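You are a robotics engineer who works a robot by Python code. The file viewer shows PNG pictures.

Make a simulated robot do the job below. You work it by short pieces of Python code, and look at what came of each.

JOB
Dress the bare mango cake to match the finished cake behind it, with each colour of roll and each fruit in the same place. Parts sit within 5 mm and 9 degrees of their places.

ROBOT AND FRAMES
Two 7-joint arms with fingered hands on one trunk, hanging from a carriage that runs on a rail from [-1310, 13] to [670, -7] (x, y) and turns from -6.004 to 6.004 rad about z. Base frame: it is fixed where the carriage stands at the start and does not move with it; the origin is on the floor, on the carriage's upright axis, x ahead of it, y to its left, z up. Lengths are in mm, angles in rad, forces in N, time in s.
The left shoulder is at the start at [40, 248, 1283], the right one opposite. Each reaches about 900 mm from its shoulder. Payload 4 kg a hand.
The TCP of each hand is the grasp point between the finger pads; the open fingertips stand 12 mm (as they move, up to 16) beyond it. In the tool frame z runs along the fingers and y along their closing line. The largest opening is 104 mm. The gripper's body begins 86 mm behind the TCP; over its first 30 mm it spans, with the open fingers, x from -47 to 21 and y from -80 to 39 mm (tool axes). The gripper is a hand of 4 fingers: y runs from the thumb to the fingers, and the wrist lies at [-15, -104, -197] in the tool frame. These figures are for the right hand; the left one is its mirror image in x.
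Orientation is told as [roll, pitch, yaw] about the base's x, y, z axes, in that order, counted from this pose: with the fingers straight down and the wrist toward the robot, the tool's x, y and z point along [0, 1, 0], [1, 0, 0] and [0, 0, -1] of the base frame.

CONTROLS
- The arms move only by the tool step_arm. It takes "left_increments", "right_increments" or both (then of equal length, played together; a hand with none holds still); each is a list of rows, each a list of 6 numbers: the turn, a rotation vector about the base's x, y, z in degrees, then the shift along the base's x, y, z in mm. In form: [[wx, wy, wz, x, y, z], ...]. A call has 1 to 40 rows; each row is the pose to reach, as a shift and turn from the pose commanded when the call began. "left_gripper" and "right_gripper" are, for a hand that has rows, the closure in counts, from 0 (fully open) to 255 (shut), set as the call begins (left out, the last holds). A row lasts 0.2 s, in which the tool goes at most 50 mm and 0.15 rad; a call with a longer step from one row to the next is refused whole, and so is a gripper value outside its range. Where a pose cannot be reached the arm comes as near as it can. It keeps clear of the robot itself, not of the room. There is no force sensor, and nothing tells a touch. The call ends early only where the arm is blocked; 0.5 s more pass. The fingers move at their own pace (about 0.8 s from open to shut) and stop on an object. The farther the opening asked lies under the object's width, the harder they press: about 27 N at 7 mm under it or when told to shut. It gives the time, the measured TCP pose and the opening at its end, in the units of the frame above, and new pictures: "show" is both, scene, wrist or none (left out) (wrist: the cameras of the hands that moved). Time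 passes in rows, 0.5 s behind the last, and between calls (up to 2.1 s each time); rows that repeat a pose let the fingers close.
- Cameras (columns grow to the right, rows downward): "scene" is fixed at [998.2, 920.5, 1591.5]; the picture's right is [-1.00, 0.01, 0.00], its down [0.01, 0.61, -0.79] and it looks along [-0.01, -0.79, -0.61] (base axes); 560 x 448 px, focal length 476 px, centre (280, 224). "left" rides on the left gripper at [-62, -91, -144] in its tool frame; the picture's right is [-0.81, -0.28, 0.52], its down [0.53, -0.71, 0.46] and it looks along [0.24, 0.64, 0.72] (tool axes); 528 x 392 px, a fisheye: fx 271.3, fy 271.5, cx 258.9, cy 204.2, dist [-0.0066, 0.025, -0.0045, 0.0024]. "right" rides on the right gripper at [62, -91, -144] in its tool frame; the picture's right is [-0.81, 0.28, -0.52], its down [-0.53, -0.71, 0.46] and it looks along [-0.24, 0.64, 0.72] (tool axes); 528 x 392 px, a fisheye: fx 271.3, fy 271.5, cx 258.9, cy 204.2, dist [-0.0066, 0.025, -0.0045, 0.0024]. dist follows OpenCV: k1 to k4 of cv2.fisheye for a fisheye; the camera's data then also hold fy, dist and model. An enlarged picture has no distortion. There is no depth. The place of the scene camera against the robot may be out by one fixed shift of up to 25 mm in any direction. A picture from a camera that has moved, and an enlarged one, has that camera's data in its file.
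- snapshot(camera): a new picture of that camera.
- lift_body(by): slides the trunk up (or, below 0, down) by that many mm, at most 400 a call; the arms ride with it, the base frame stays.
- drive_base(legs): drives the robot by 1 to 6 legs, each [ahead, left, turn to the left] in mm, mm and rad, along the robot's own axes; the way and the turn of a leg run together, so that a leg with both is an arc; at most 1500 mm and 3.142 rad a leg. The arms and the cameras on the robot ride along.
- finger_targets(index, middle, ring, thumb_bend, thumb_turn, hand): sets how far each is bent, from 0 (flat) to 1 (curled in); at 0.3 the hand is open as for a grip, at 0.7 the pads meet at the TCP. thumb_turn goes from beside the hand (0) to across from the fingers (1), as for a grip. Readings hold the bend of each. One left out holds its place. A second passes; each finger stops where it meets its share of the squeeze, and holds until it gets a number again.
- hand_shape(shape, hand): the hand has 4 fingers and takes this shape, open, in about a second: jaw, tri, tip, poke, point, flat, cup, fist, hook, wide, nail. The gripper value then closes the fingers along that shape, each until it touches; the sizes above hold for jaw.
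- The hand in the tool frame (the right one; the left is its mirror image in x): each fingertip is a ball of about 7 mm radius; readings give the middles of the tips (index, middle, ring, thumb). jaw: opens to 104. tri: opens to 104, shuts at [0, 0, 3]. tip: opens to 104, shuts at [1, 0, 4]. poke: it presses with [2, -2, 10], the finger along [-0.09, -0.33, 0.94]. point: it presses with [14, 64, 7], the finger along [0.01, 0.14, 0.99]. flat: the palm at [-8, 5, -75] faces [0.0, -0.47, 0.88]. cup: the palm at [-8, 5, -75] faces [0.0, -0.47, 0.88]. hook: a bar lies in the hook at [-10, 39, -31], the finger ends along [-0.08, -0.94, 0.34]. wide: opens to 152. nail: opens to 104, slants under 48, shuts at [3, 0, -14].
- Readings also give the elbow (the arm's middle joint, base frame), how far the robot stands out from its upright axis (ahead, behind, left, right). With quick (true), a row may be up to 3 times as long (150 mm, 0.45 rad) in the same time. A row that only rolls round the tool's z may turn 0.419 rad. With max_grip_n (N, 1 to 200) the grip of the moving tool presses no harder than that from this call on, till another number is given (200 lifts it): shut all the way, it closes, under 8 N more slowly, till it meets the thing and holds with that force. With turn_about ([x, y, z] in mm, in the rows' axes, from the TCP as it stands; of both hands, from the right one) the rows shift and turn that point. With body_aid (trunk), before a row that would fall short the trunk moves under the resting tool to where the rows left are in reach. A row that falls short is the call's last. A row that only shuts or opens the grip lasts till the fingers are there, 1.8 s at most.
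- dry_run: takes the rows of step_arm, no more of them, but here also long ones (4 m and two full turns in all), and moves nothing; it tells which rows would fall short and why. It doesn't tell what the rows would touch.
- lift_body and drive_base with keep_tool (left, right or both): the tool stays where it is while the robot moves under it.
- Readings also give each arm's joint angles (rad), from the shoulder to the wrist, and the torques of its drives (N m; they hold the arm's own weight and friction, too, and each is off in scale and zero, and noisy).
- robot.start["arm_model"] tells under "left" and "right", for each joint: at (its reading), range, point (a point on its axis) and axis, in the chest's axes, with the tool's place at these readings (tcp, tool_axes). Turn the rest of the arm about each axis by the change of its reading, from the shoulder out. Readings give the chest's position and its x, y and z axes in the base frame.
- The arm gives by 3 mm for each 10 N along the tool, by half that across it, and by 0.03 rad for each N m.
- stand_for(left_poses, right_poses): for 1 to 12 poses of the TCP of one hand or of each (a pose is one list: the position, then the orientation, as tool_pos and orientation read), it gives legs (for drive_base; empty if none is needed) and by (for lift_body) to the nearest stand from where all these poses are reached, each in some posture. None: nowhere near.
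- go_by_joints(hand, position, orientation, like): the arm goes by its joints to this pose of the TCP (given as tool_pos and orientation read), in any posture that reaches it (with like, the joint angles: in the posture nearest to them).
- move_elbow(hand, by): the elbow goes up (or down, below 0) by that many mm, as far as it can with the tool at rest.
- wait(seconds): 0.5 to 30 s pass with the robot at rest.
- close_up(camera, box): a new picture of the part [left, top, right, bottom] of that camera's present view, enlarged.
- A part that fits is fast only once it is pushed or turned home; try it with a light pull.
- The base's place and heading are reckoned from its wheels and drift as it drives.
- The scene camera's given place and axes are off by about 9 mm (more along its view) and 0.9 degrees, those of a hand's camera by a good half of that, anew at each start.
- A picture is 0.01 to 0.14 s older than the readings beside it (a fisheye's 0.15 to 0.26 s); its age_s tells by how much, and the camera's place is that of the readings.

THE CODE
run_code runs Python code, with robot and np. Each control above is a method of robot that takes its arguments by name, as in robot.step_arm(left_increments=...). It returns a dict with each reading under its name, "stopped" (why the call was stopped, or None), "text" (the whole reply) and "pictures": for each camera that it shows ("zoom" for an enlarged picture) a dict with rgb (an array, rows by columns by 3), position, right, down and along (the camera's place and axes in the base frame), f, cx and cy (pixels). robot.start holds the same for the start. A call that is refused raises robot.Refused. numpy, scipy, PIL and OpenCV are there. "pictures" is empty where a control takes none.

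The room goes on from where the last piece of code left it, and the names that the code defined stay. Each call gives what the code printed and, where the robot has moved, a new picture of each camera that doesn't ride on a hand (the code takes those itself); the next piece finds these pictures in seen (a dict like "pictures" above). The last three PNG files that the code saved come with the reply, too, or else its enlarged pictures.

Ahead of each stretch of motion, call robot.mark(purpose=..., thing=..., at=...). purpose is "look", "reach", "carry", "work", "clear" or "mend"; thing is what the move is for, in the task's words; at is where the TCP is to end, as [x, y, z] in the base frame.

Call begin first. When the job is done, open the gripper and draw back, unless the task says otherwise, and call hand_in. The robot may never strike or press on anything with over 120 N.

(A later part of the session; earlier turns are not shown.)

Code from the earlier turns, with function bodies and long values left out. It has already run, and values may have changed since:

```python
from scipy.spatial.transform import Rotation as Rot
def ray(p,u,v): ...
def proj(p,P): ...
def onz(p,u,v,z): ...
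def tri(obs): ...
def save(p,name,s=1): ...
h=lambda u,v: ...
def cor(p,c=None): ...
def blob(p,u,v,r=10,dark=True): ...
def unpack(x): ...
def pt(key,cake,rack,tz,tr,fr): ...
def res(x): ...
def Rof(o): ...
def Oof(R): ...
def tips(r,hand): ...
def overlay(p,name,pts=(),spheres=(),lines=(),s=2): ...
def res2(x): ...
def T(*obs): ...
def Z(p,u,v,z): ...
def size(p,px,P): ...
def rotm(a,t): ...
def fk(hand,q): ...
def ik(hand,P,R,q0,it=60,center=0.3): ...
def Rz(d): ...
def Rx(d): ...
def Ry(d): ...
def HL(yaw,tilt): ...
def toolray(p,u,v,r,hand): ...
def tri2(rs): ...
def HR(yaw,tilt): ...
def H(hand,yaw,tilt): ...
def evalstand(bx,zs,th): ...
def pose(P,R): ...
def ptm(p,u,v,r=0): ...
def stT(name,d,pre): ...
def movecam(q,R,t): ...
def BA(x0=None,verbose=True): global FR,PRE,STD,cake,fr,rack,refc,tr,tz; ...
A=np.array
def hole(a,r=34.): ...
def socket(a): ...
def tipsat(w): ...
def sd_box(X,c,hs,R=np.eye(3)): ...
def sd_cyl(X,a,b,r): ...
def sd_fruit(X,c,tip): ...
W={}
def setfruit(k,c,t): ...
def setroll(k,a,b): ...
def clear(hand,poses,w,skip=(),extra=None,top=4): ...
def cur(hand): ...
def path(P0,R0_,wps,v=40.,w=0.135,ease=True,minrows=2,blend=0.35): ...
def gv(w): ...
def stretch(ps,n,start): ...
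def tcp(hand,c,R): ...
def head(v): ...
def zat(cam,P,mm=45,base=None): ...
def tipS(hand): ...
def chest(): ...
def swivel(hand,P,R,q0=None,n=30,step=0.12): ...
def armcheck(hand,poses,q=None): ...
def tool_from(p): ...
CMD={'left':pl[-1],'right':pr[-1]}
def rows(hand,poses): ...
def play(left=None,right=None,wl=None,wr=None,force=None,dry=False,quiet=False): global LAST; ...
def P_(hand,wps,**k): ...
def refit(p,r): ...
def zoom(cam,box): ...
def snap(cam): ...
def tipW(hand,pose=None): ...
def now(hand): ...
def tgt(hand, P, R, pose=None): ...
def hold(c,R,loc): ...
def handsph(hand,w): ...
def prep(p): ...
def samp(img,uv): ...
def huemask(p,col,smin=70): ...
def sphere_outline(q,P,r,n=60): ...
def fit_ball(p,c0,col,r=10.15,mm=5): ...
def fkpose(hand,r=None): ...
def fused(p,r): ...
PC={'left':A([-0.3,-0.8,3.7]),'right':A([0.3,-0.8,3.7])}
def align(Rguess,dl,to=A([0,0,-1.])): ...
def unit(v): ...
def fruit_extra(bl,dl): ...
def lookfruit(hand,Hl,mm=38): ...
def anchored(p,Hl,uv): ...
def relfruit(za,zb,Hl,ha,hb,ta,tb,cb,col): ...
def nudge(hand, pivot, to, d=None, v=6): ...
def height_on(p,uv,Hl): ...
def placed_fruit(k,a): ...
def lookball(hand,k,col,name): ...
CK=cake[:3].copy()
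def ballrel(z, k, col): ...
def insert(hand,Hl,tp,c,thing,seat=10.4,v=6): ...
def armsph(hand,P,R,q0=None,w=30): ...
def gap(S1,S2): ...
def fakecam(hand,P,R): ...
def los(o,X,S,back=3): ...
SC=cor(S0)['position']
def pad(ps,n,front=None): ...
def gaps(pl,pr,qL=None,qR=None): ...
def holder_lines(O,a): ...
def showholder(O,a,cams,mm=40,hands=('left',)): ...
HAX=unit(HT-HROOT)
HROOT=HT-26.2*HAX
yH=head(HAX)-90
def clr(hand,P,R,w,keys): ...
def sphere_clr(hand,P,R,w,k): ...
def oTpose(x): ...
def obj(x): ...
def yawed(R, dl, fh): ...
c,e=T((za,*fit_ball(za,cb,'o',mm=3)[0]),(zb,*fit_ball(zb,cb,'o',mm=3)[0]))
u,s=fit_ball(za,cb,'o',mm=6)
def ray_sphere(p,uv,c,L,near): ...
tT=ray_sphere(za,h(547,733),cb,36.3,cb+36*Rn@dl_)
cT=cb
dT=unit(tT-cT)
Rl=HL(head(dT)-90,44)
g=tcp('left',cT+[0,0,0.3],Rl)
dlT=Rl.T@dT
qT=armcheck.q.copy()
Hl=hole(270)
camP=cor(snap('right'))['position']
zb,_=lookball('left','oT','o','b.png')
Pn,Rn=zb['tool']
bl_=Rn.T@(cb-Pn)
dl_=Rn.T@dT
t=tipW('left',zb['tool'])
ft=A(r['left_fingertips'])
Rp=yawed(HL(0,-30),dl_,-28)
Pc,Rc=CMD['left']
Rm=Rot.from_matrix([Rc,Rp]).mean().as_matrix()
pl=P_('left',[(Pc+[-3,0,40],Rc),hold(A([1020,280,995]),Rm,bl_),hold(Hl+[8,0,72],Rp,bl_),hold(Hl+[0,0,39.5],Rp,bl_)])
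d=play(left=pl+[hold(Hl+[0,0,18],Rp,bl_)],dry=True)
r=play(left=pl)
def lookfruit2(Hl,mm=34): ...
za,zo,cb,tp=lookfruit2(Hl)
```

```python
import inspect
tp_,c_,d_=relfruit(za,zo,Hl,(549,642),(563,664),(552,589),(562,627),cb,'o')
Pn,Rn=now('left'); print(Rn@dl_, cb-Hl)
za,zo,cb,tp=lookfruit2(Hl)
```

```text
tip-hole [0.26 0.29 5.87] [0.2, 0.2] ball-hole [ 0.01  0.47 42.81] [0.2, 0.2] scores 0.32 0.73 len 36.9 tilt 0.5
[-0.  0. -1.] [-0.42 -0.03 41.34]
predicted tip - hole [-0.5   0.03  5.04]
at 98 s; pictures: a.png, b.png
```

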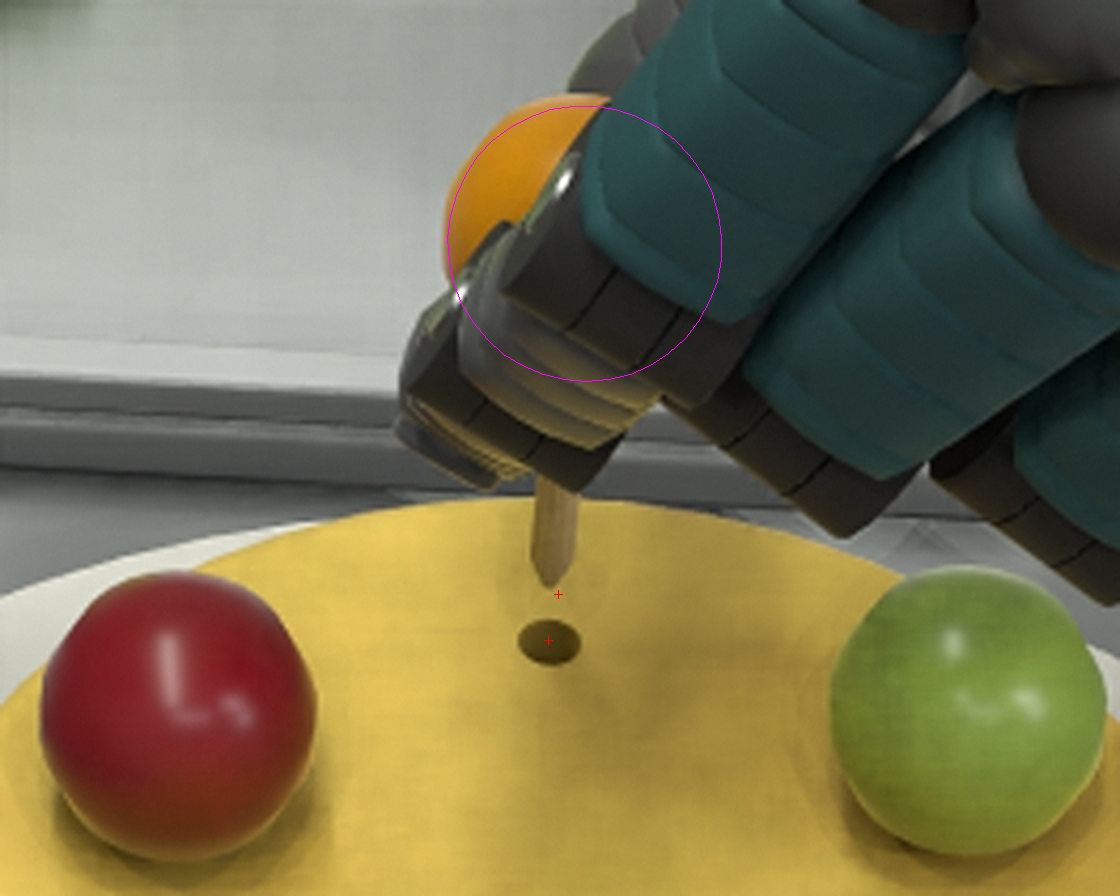

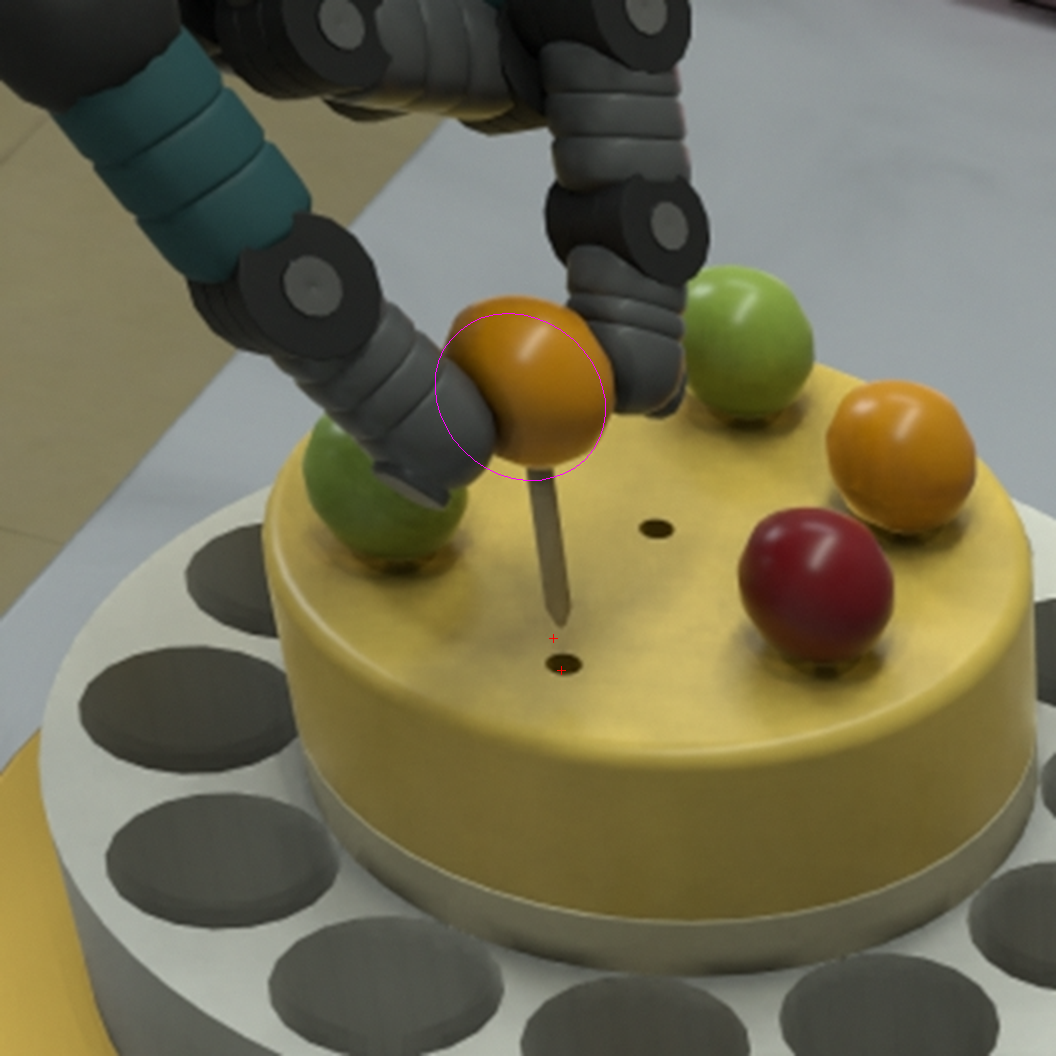

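```python
Pn,Rn=now('left')
for seat in (19,16):
    dep=c_[2]-(Hl[2]+seat); print(seat,clear('left',[(Pn-[0,0,dep],Rn)],20),clear('left',[(Pn-[0,0,dep],Rn)],31))
r=insert('left',Hl,tp_,c_,'orange fruit',seat=19)
za,zo,cb,tp=lookfruit2(Hl)
```

```text
19 [(4.9, 'prN', 'row0', 's0'), (7.6, 'pgF', 'row0', 's45'), (9.0, 'cake', 'row0', 's1'), (19.9, 'pgE', 'row0', 's29')] [(2.5, 'prN', 'row0', 's0'), (7.6, 'pgF', 'row0', 's45'), (9.1, 'cake', 'row0', 's1'), (16.8, 'poN', 'row0', 's10')]
16 [(4.1, 'prN', 'row0', 's0'), (4.9, 'pgF', 'row0', 's45'), (6.0, 'cake', 'row0', 's1'), (17.9, 'pgE', 'row0', 's29')] [(1.7, 'prN', 'row0', 's0'), (4.9, 'pgF', 'row0', 's45'), (6.1, 'cake', 'row0', 's1'), (15.4, 'poN', 'row0', 's10')]
left t 99.4 err [ 0.26 -0.12  1.41] [ 0.09  0.3  -0.11] w 14.1 tips [-1.3 11.3  4.2] [ -1.2 -16.8   3.1] q [-0.32  0.22 -0.28  2.16 -0.34 -1.1   1.43] elbow [ 413.  285. 1073.]
predicted tip - hole [ -0.93   0.02 -19.66]
at 99 s; pictures: scene, a.png, b.png
```

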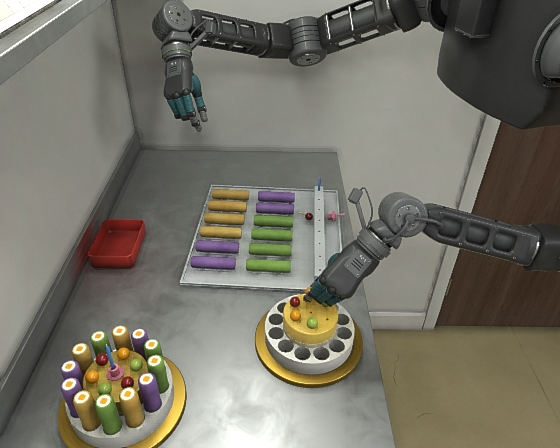

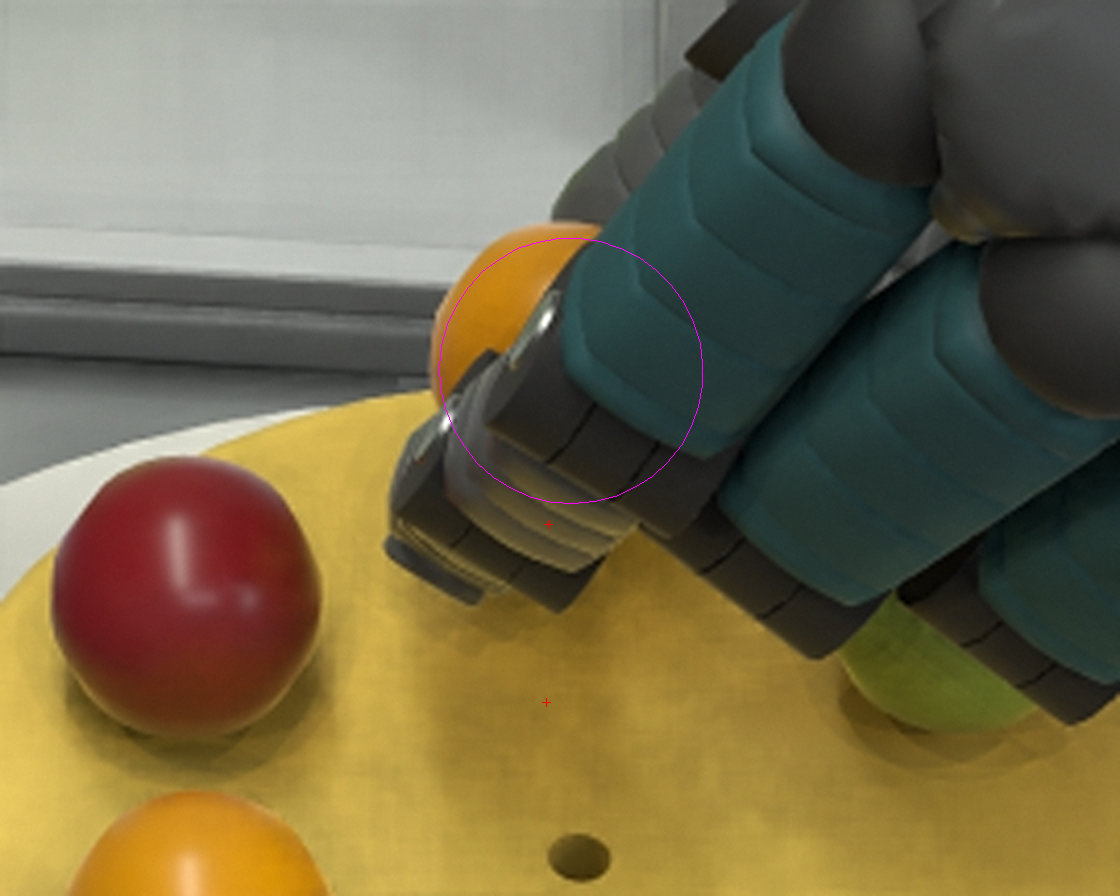

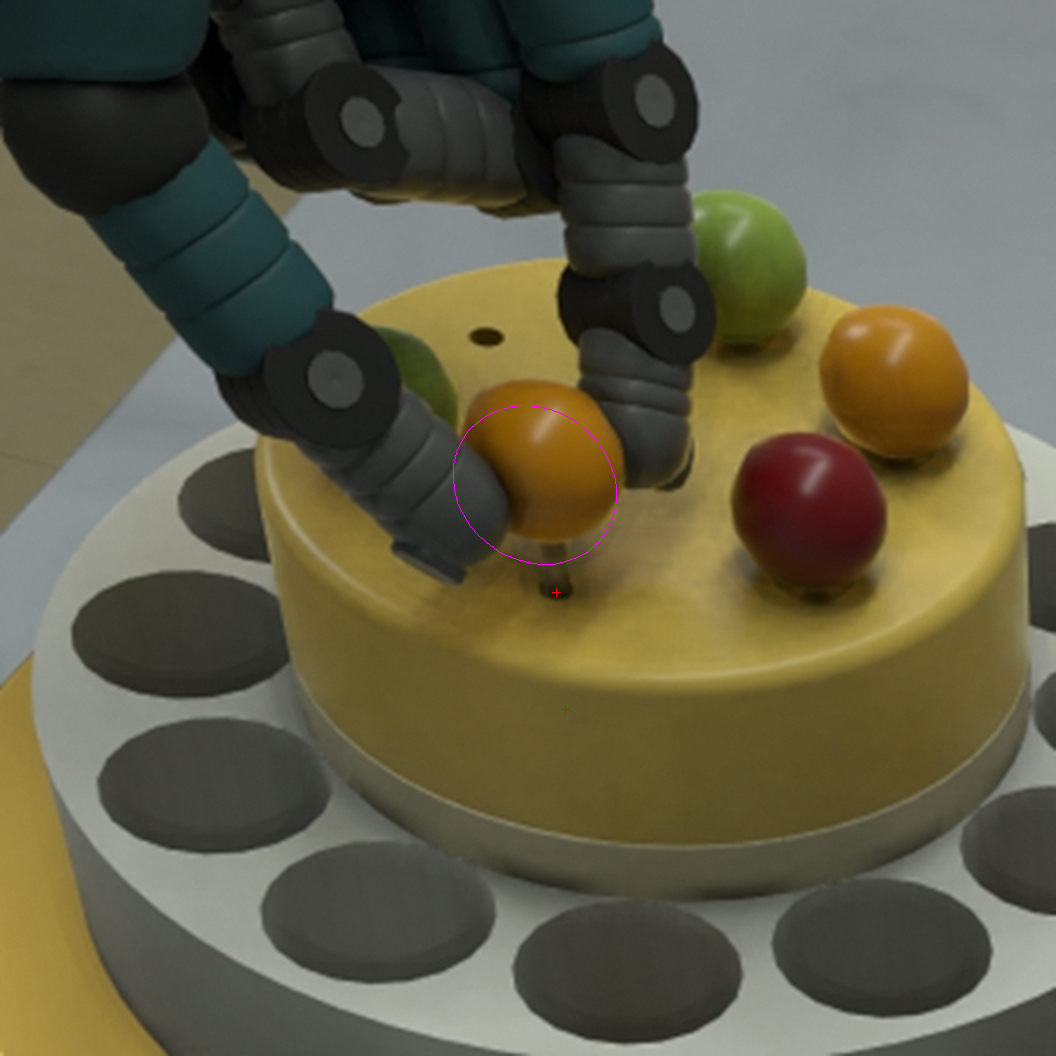

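```python
placed_fruit('oT',270)
print(list(W.keys()))
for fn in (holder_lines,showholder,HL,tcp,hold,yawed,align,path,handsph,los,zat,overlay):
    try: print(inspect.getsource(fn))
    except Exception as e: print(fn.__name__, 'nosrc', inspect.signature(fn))
G=HROOT-13.5*HAX; print(G,yH)
for yaw in (yH-180,yH):
  for t in (-30,-20,-10,0,10,20,30):
    R=HL(yaw,t); P=tcp('left',G,R)
    print(round(yaw),t,clear('left',[(P,R)],28,skip=('holder','hold'),top=3))
```

```text
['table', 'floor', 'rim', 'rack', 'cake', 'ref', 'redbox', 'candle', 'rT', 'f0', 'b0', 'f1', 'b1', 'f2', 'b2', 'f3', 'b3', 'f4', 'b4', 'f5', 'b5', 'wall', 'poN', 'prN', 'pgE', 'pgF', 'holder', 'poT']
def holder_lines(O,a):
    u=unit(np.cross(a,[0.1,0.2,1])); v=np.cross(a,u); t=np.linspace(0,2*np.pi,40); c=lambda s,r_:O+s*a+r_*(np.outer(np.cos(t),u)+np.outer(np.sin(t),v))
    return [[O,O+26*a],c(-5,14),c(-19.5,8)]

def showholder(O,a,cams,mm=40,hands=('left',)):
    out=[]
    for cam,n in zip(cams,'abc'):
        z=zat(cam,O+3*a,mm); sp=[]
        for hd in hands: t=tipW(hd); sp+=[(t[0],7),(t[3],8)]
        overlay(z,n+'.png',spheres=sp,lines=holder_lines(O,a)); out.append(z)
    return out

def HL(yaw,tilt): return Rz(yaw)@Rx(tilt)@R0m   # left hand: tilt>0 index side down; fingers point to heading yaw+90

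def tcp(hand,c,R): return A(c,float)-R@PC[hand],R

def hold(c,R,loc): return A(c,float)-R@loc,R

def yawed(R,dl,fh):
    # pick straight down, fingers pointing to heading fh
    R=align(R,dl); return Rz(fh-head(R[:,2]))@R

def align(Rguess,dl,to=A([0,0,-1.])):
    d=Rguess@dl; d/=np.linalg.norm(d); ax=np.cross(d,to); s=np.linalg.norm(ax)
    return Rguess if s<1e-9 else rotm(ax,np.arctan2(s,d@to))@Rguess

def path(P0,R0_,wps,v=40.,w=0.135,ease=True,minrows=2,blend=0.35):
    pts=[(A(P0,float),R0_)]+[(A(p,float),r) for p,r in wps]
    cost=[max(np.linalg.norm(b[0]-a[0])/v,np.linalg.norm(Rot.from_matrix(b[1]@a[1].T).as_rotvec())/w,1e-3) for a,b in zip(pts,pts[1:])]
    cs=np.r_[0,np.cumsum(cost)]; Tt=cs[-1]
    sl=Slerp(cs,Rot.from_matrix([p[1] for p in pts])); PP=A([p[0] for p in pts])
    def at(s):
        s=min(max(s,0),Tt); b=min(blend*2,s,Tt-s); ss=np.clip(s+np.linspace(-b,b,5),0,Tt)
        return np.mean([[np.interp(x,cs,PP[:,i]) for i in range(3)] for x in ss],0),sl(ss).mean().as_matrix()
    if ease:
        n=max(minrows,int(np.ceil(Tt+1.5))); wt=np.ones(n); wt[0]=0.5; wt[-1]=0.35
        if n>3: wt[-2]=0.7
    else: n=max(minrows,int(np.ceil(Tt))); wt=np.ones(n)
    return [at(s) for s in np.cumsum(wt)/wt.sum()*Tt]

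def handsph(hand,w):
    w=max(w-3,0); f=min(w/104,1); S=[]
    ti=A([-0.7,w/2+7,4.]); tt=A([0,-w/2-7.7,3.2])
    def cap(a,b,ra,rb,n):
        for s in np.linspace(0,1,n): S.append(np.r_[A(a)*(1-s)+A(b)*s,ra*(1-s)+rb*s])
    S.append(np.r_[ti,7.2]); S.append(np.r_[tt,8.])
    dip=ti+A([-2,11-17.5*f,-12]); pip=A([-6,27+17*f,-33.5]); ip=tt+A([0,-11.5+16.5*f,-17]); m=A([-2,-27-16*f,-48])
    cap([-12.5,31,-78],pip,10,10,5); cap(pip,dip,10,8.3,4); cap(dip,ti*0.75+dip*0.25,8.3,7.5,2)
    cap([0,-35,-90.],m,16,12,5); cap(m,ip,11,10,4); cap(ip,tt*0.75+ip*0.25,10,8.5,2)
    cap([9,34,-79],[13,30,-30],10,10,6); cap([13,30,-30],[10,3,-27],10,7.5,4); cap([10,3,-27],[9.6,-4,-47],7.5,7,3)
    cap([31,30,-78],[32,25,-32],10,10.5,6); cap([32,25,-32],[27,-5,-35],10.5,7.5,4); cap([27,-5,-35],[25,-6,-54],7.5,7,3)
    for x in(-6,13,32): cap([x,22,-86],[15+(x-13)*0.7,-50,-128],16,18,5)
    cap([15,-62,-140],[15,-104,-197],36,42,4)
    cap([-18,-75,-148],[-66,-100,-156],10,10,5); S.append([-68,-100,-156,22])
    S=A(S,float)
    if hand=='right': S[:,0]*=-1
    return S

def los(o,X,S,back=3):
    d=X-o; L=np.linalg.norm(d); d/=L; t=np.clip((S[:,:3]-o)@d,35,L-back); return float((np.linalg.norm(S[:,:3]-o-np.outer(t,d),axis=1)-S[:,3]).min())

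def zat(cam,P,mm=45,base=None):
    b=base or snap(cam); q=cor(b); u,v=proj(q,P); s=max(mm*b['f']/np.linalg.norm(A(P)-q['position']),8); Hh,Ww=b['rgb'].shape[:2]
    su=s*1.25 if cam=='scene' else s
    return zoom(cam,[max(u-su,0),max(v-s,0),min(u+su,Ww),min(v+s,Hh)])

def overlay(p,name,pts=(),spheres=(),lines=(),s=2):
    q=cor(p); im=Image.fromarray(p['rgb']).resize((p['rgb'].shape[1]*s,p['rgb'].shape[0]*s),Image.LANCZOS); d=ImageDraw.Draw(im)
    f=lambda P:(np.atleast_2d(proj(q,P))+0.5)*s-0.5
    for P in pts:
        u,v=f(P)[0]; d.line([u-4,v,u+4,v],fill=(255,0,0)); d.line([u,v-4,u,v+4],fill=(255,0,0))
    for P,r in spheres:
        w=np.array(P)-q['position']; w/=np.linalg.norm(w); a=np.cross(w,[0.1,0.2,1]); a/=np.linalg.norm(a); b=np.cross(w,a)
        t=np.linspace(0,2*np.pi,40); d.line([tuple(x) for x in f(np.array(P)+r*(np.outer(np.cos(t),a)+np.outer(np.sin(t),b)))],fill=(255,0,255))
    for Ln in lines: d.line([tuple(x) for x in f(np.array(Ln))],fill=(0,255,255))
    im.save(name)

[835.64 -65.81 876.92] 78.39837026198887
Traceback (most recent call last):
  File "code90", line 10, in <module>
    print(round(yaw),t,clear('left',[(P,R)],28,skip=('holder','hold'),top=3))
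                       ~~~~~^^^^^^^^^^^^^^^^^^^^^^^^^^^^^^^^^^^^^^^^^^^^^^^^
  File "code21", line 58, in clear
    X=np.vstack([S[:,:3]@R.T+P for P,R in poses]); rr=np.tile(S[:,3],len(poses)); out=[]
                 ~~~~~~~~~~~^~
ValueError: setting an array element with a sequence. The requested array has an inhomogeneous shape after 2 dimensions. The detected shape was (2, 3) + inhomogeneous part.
at 99 s; pictures: none, as the robot has not moved
```

```python
G=HROOT-13.5*HAX
for yaw in (yH-180,yH):
  for t in (-45,-30,-20,-10,0,10,20,30):
    R=HL(yaw,t); ps=tcp('left',G,R); pre=(ps[0]+[0,0,60],R)
    pl=P_('left',[(CMD['left'][0]+[0,0,70],CMD['left'][1]),pre,ps])
    print(round(yaw),t,'ang %.0f'%np.degrees(np.arccos(R[:,2]@HAX)),clear('left',[ps],28,skip=('holder',),top=2),armcheck('left',pl)[:110])
# placing with a nearly level hand
for t in (60,75,90,100):
  for yaw in (-150,-120,-90,-60,-30,0,30,60):
    R=HL(yaw,t); ps=tcp('left',CK+[0,0,28],R); pl=P_('left',[(CMD['left'][0]+[0,0,70],CMD['left'][1]),(ps[0]+[0,0,40],R),ps])
    print('place',t,yaw,clear('left',[ps],24,top=2),armcheck('left',pl)[:90])
```

```text
'row0', 's42'), (1.6, 'floor', 'row0', 's1')] arm clear [('rack', 115), ('table', 128)] margin 0.18 err 0.0 elbow [ 715.  239. 1141.] q [ 0.68 -0.1  -1.27  
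-102 -20 ang 93 [(-6.1, 'rack', 'row0', 's42'), (1.7, 'floor', 'row0', 's1')] arm clear [('rack', 118), ('table', 145)] margin 0.18 err 0.0 elbow [ 705.  274. 1134.] q [ 0.67  0.01 -1.32  
-102 -10 ang 103 [(0.9, 'rack', 'row0', 's42'), (1.8, 'floor', 'row0', 's1')] arm clear [('rack', 123), ('table', 156)] margin 0.18 err 0.0 elbow [ 698.  305. 1134.] q [ 0.68  0.11 -1.4   
-102 0 ang 113 [(1.8, 'floor', 'row0', 's1'), (4.5, 'rack', 'row0', 's21')] arm clear [('rack', 127), ('table', 162)] margin 0.18 err 0.0 elbow [ 697.  333. 1141.] q [ 0.72  0.19 -1.5   
-102 10 ang 123 [(1.8, 'floor', 'row0', 's0'), (7.5, 'rack', 'row0', 's21')] arm clear [('rack', 129), ('table', 162)] margin 0.18 err 0.0 elbow [ 700.  356. 1153.] q [ 0.78  0.26 -1.62  
-102 20 ang 133 [(1.7, 'floor', 'row0', 's0'), (7.7, 'rack', 'row0', 's1')] arm clear [('rack', 130), ('table', 155)] margin 0.18 err 0.0 elbow [ 702.  372. 1164.] q [ 0.83  0.3  -1.74  
-102 30 ang 143 [(1.7, 'floor', 'row0', 's0'), (6.6, 'rim', 'row0', 's10')] arm clear [('rack', 132), ('table', 143)] margin 0.18 err 0.0 elbow [ 692.  382. 1160.] q [ 0.81  0.34 -1.8   
78 -45 ang 158 [(1.5, 'floor', 'row0', 's1'), (6.1, 'rim', 'row0', 's21')] arm clear [('table', 133), ('rack', 160)] margin 0.15 err 0.0 elbow [ 434.  117. 1090.] q [-0.36 -0.25 -1.03  
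78 -30 ang 143 [(1.6, 'floor', 'row0', 's1'), (7.4, 'rim', 'row0', 's23')] arm clear [('table', 144), ('rack', 152)] margin 0.07 err 0.0 elbow [ 457.  103. 1093.] q [-0.31 -0.32 -1.01  
78 -20 ang 133 [(1.7, 'floor', 'row0', 's1'), (8.0, 'rack', 'row0', 's0')] arm clear [('rack', 146), ('table', 151)] margin 0.01 err 0.0 elbow [ 479.   91. 1096.] q [-0.26 -0.38 -0.99  
78 -10 ang 123 [(1.8, 'floor', 'row0', 's1'), (5.9, 'rack', 'row0', 's9')] arm clear [('rack', 139), ('table', 156)] margin 0.00 err 13.0 elbow [ 520.   95. 1095.] q [-0.12 -0.4  -1.02 
78 0 ang 113 [(1.8, 'floor', 'row0', 's1'), (2.4, 'rack', 'row0', 's9')] arm clear [('rack', 127), ('table', 155)] margin 0.00 err 29.6 elbow [ 570.  108. 1097.] q [ 0.07 -0.4  -1.08 
78 10 ang 103 [(-1.1, 'rack', 'row0', 's9'), (1.8, 'floor', 'row0', 's0')] arm clear [('rack', 94), ('table', 128)] margin 0.00 err 83.5 elbow [ 600.  116. 1102.] q [ 0.18 -0.4  -1.05  
78 20 ang 93 [(-4.4, 'rack', 'row0', 's9'), (1.7, 'floor', 'row0', 's0')] arm clear [('rack', 61), ('table', 96)] margin 0.00 err 137.4 elbow [ 630.  125. 1111.] q [ 0.29 -0.4  -1.02  
78 30 ang 83 [(-7.3, 'rack', 'row0', 's9'), (1.7, 'floor', 'row0', 's0')] arm clear [('rack', 35), ('table', 65)] margin 0.00 err 187.0 elbow [ 666.  135. 1128.] q [ 0.43 -0.4  -1.03  
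place 60 -150 [(5.1, 'pgF', 'row0', 's12'), (6.0, 'poN', 'row0', 's1')] arm clear [('cake', 147), ('table', 167)] margin 0.00 err 314.2 elbow [ 815.  290. 1328.] 
place 60 -120 [(3.7, 'pgF', 'row0', 's10'), (6.6, 'pgE', 'row0', 's21')] arm clear [('cake', 147), ('table', 167)] margin 0.00 err 355.5 elbow [ 818.  300. 1376.] 
place 60 -90 [(5.1, 'poT', 'row0', 's12'), (6.2, 'pgE', 'row0', 's1')] arm clear [('cake', 147), ('table', 170)] margin 0.19 err 0.0 elbow [ 435.  518. 1216.] q 
place 60 -60 [(3.7, 'poT', 'row0', 's10'), (9.0, 'prN', 'row0', 's0')] arm clear [('cake', 147), ('table', 176)] margin 0.20 err 0.0 elbow [ 449.  518. 1211.] q 
place 60 -30 [(5.1, 'prN', 'row0', 's12'), (9.4, 'poT', 'row0', 's9')] arm clear [('cake', 147), ('table', 171)] margin 0.20 err 0.0 elbow [ 478.  459. 1138.] q 
place 60 0 [(3.7, 'prN', 'row0', 's10'), (6.6, 'pgF', 'row0', 's21')] arm clear [('rack', 141), ('cake', 147)] margin 0.20 err 0.0 elbow [ 539.  381. 1090.] q [
place 60 30 [(4.9, 'poN', 'row0', 's12'), (6.2, 'pgF', 'row0', 's1')] arm clear [('rack', 133), ('cake', 141)] margin 0.00 err 1.0 elbow [ 604.  306. 1081.] q [
place 60 60 [(3.5, 'poN', 'row0', 's10'), (6.6, 'poT', 'row0', 's21')] arm clear [('cake', 139), ('rack', 149)] margin 0.00 err 8.3 elbow [ 658.  190. 1105.] q [
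place 75 -150 [(4.6, 'pgF', 'row0', 's12'), (5.5, 'poN', 'row0', 's23')] arm clear [('table', 120), ('cake', 129)] margin 0.00 err 292.4 elbow [ 798.  342. 1306.] 
place 75 -120 [(0.6, 'pgF', 'row0', 's9'), (2.3, 'pgE', 'row0', 's21')] arm clear [('table', 122), ('cake', 131)] margin 0.00 err 87.8 elbow [ 586.  232. 1070.] q
place 75 -90 [(4.2, 'pgF', 'row0', 's8'), (4.6, 'poT', 'row0', 's12')] arm clear [('table', 129), ('cake', 129)] margin 0.19 err 0.0 elbow [ 469.  541. 1250.] q 
place 75 -60 [(0.6, 'poT', 'row0', 's9'), (8.9, 'prN', 'row0', 's0')] arm clear [('cake', 129), ('table', 139)] margin 0.20 err 0.0 elbow [ 433.  496. 1185.] q 
place 75 -30 [(4.2, 'poT', 'row0', 's8'), (4.6, 'prN', 'row0', 's12')] arm clear [('table', 128), ('cake', 129)] margin 0.20 err 0.0 elbow [ 478.  442. 1124.] q 
place 75 0 [(0.6, 'prN', 'row0', 's9'), (2.3, 'pgF', 'row0', 's21')] arm clear [('rack', 96), ('table', 120)] margin 0.21 err 0.0 elbow [ 546.  361. 1083.] q [
place 75 30 [(4.2, 'poN', 'row0', 's10'), (4.2, 'prN', 'row0', 's8')] arm clear [('rack', 88), ('table', 120)] margin 0.00 err 1.2 elbow [ 613.  275. 1080.] q [
place 75 60 [(0.2, 'poN', 'row0', 's9'), (2.3, 'poT', 'row0', 's21')] arm clear [('table', 120), ('rack', 126)] margin 0.00 err 7.8 elbow [ 690.  180. 1129.] q 
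place 90 -150 [(-0.8, 'pgE', 'row0', 's20'), (2.3, 'pgF', 'row0', 's10')] arm clear [('table', 69), ('cake', 105)] margin 0.00 err 98.6 elbow [ 612.  424. 1136.] q 
place 90 -120 [(-4.7, 'pgF', 'row0', 's9'), (-2.1, 'pgE', 'row0', 's21')] arm clear [('table', 69), ('cake', 105)] margin 0.00 err 27.3 elbow [ 511.  318. 1066.] q 
place 90 -90 [(-1.9, 'pgF', 'row0', 's8'), (2.3, 'poT', 'row0', 's10')] arm clear [('table', 86), ('cake', 105)] margin 0.20 err 0.0 elbow [ 464.  522. 1215.] q [
place 90 -60 [(-4.7, 'poT', 'row0', 's9'), (8.9, 'prN', 'row0', 's0')] arm clear [('table', 99), ('cake', 105)] margin 0.20 err 0.0 elbow [ 440.  483. 1168.] q [
place 90 -30 [(-1.9, 'poT', 'row0', 's8'), (-0.8, 'pgF', 'row0', 's20')] arm clear [('table', 81), ('cake', 105)] margin 0.20 err 0.0 elbow [ 483.  425. 1112.] q [
place 90 0 [(-4.7, 'prN', 'row0', 's9'), (-2.1, 'pgF', 'row0', 's21')] arm clear [('rack', 50), ('table', 69)] margin 0.21 err 0.0 elbow [ 552.  343. 1077.] q [ 
place 90 30 [(-4.4, 'rack', 'row0', 's74'), (-1.9, 'prN', 'row0', 's8')] arm clear [('rack', 41), ('table', 69)] margin 0.00 err 1.5 elbow [ 625.  253. 1084.] q [ 
place 90 60 [(-5.1, 'poN', 'row0', 's9'), (-2.1, 'poT', 'row0', 's21')] arm clear [('table', 70), ('cake', 105)] margin 0.00 err 13.4 elbow [ 756.  191. 1192.] q 
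place 100 -150 [(-7.5, 'table', 'row0', 's74'), (-4.9, 'pgE', 'row0', 's20')] arm clear [('table', 34), ('cake', 87)] margin 0.00 err 62.7 elbow [ 648.  423. 1155.] q [
place 100 -120 [(-8.2, 'pgF', 'row0', 's9'), (-7.5, 'table', 'row0', 's74')] arm clear [('table', 34), ('cake', 87)] margin 0.00 err 17.0 elbow [ 526.  315. 1066.] q [
place 100 -90 [(-4.9, 'pgF', 'row0', 's8'), (-2.9, 'table', 'row0', 's74')] arm clear [('table', 56), ('cake', 87)] margin 0.19 err 0.0 elbow [ 471.  508. 1192.] q [ 
place 100 -60 [(-8.2, 'poT', 'row0', 's9'), (2.9, 'cake', 'row0', 's5')] arm clear [('table', 73), ('cake', 87)] margin 0.20 err 0.0 elbow [ 451.  473. 1154.] q [-
place 100 -30 [(-4.9, 'pgF', 'row0', 's20'), (-4.9, 'poT', 'row0', 's8')] arm clear [('table', 50), ('cake', 87)] margin 0.20 err 0.0 elbow [ 489.  413. 1104.] q [ 
place 100 0 [(-8.6, 'rim', 'row0', 's74'), (-8.2, 'prN', 'row0', 's9')] arm clear [('rack', 22), ('table', 34)] margin 0.21 err 0.0 elbow [ 556.  332. 1075.] q [ 
place 100 30 [(-14.9, 'floor', 'row0', 's74'), (-13.5, 'rack', 'row0', 's74')] arm clear [('rack', 9), ('table', 34)] margin 0.00 err 1.4 elbow [ 634.  241. 1088.] q [ 0
place 100 60 [(-14.9, 'floor', 'row0', 's74'), (-8.6, 'poN', 'row0', 's9')] arm clear [('table', 55), ('rack', 81)] margin 0.00 err 40.2 elbow [ 711.  175. 1147.] q [
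at 99 s; pictures: none, as the robot has not moved
```

```python
Pc,Rc=CMD['left']
Rh=HL(yH-180,0); Ph=tcp('left',G,Rh)[0]
wps=[(Pc+[0,0,55],Rc),(A([880,150,1030.]),HL(-20,-15)),(Ph+[0,5,85],Rh),(Ph+[0,0,32],Rh)]
pl=P_('left',wps)
print(len(pl),clear('left',pl[1:],30,skip=('poT',)),armcheck('left',pl)); print(play(left=pl,dry=True)['text'][:200])
robot.mark(purpose='clear',thing='orange fruit',at=[float(x) for x in Pc+[0,0,55]])
play(left=[CMD['left']],wl=27)
robot.mark(purpose='reach',thing='candle holder',at=[float(x) for x in Ph])
play(left=pl)
zs=showholder(HROOT,HAX,('scene','left','right'))
```

```text
26 [(13.0, 'rack', 'row24', 's1'), (14.4, 'holder', 'row24', 's1'), (31.7, 'rim', 'row24', 's0'), (33.8, 'floor', 'row24', 's1')] arm clear [('rack', 159), ('cake', 174)] margin 0.18 err 0.0 elbow [ 666.  320. 1115.] q [ 0.57  0.18 -1.28  1.63  1.07 -1.18 -0.86]
every row is in reach
left fingertips at the last pose, as now bent (base frame): [[832.0, -78.0, 910.0], [844.0, -65.0, 973.0], [862.0, -67.0, 980.0], [838.0, -49.0, 911.0]]
left t 100.7 err [ 0.36 -0.02  1.61] [ 0.09  0.3  -0.11] w 26.4 tips [ 0.2 21.4  3.5] [ -0.8 -21.7   3.1] q [-0.32  0.22 -0.28  2.16 -0.34 -1.1   1.43] elbow [ 413.  285. 1073.]
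left t 106.4 err [-0.68 -0.44  0.78] [0.02 0.4  0.13] w 26.4 tips [ 0.2 21.4  3.5] [ -0.8 -21.7   3.1] q [ 0.55  0.16 -1.25  1.62  1.05 -1.21 -0.87] elbow [ 663.  313. 1110.]
at 106 s; pictures: scene, a.png, b.png, c.png
```

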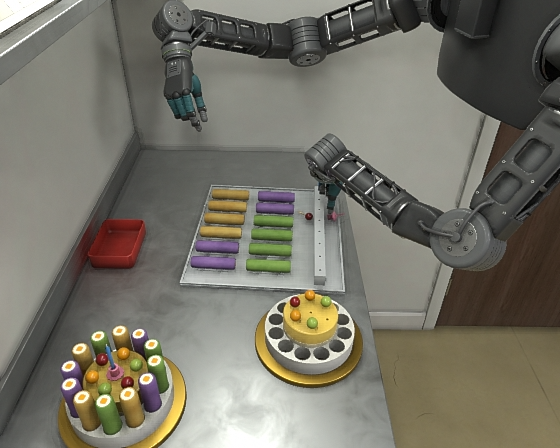

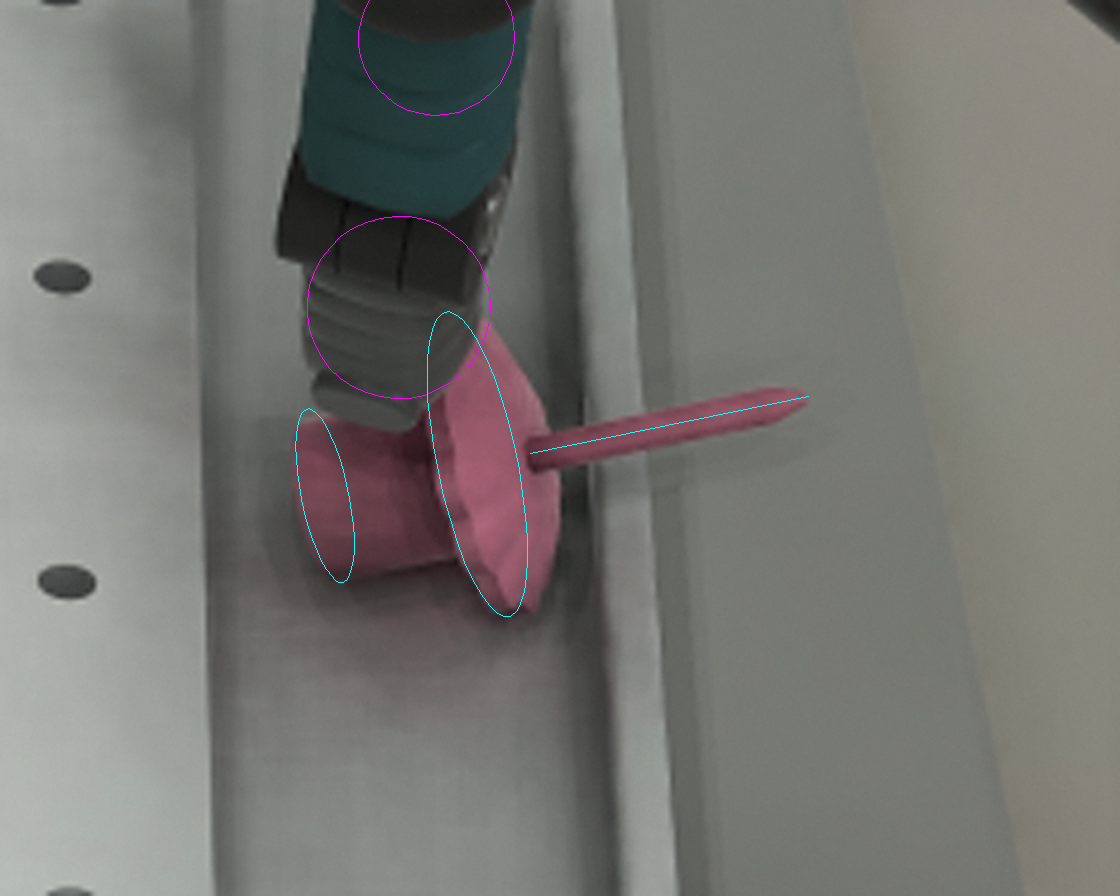

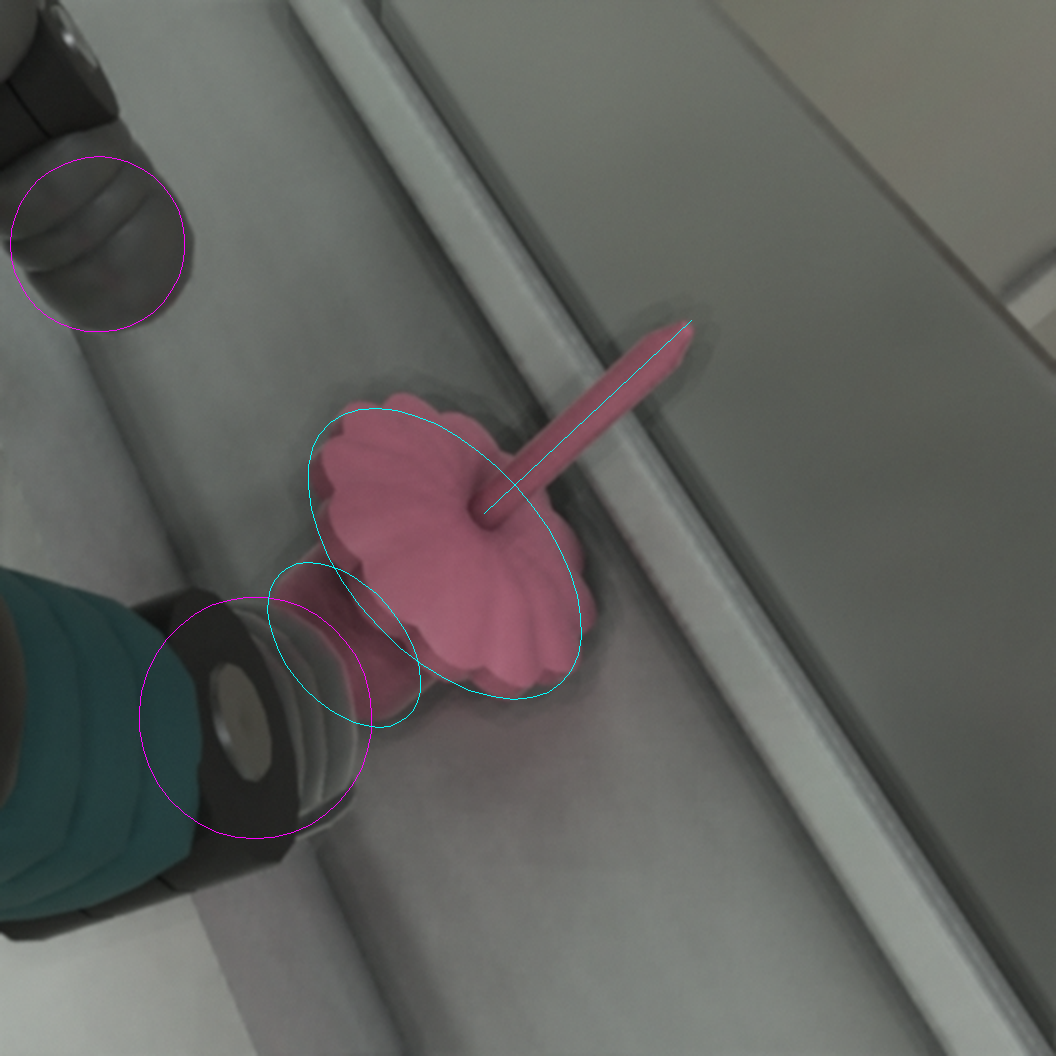

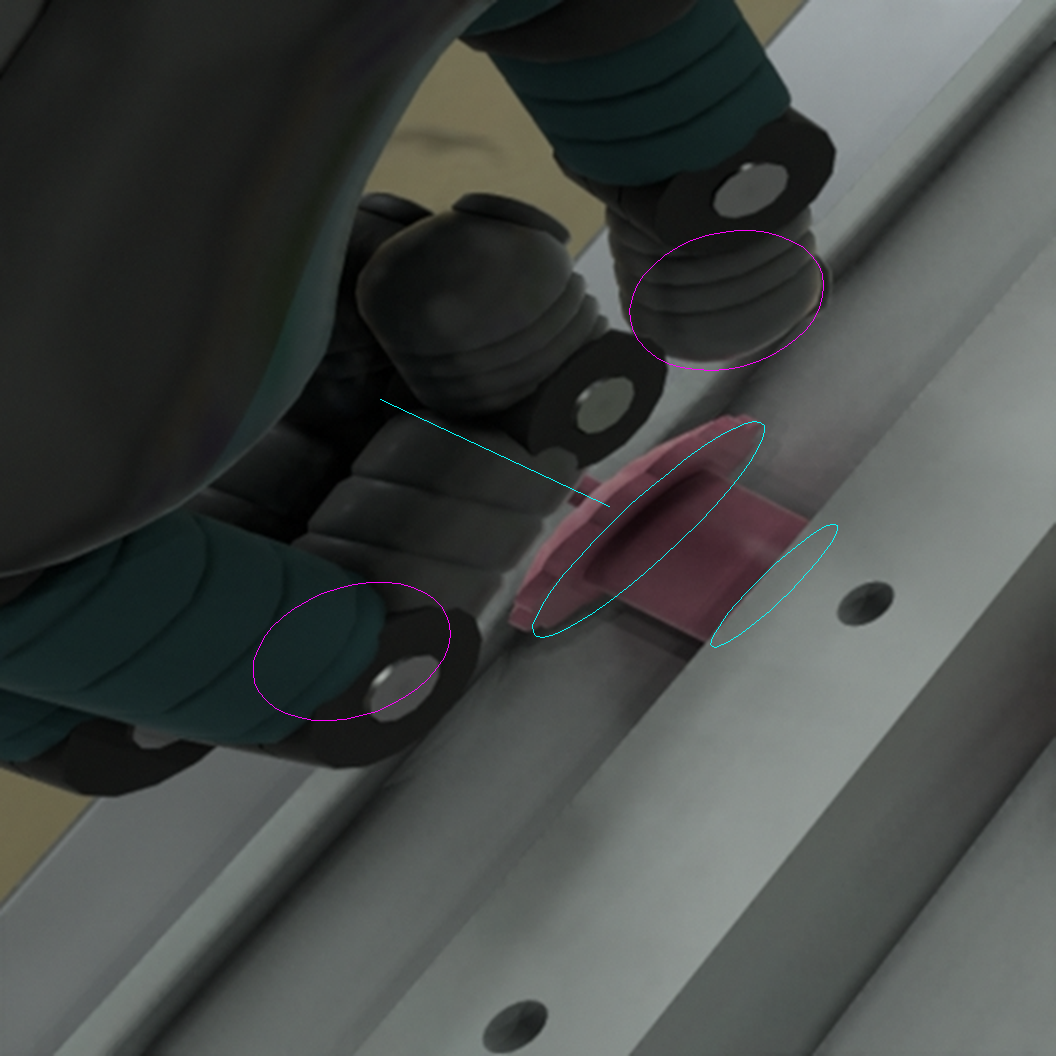

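```python
Pg,Rg=tgt('left',Ph+[0,0,0.3],Rh)
play(left=P_('left',[(Pg,Rg)],v=12))
Pn,Rn=now('left'); print('pinch - G',Pn+Rn@PC['left']-G)
zs=showholder(HROOT,HAX,('scene','left','right'),mm=30)
```

```text
left t 107.7 err [-0.02 -0.47  2.68] [-0.06  0.27  0.34] w 26.4 tips [ 0.2 21.4  3.5] [ -0.8 -21.7   3.1] q [ 0.52  0.16 -1.26  1.55  1.04 -1.15 -0.93] elbow [ 656.  311. 1106.]
pinch - G [-0.4   0.51  1.63]
at 108 s; pictures: scene, a.png, b.png, c.png
```

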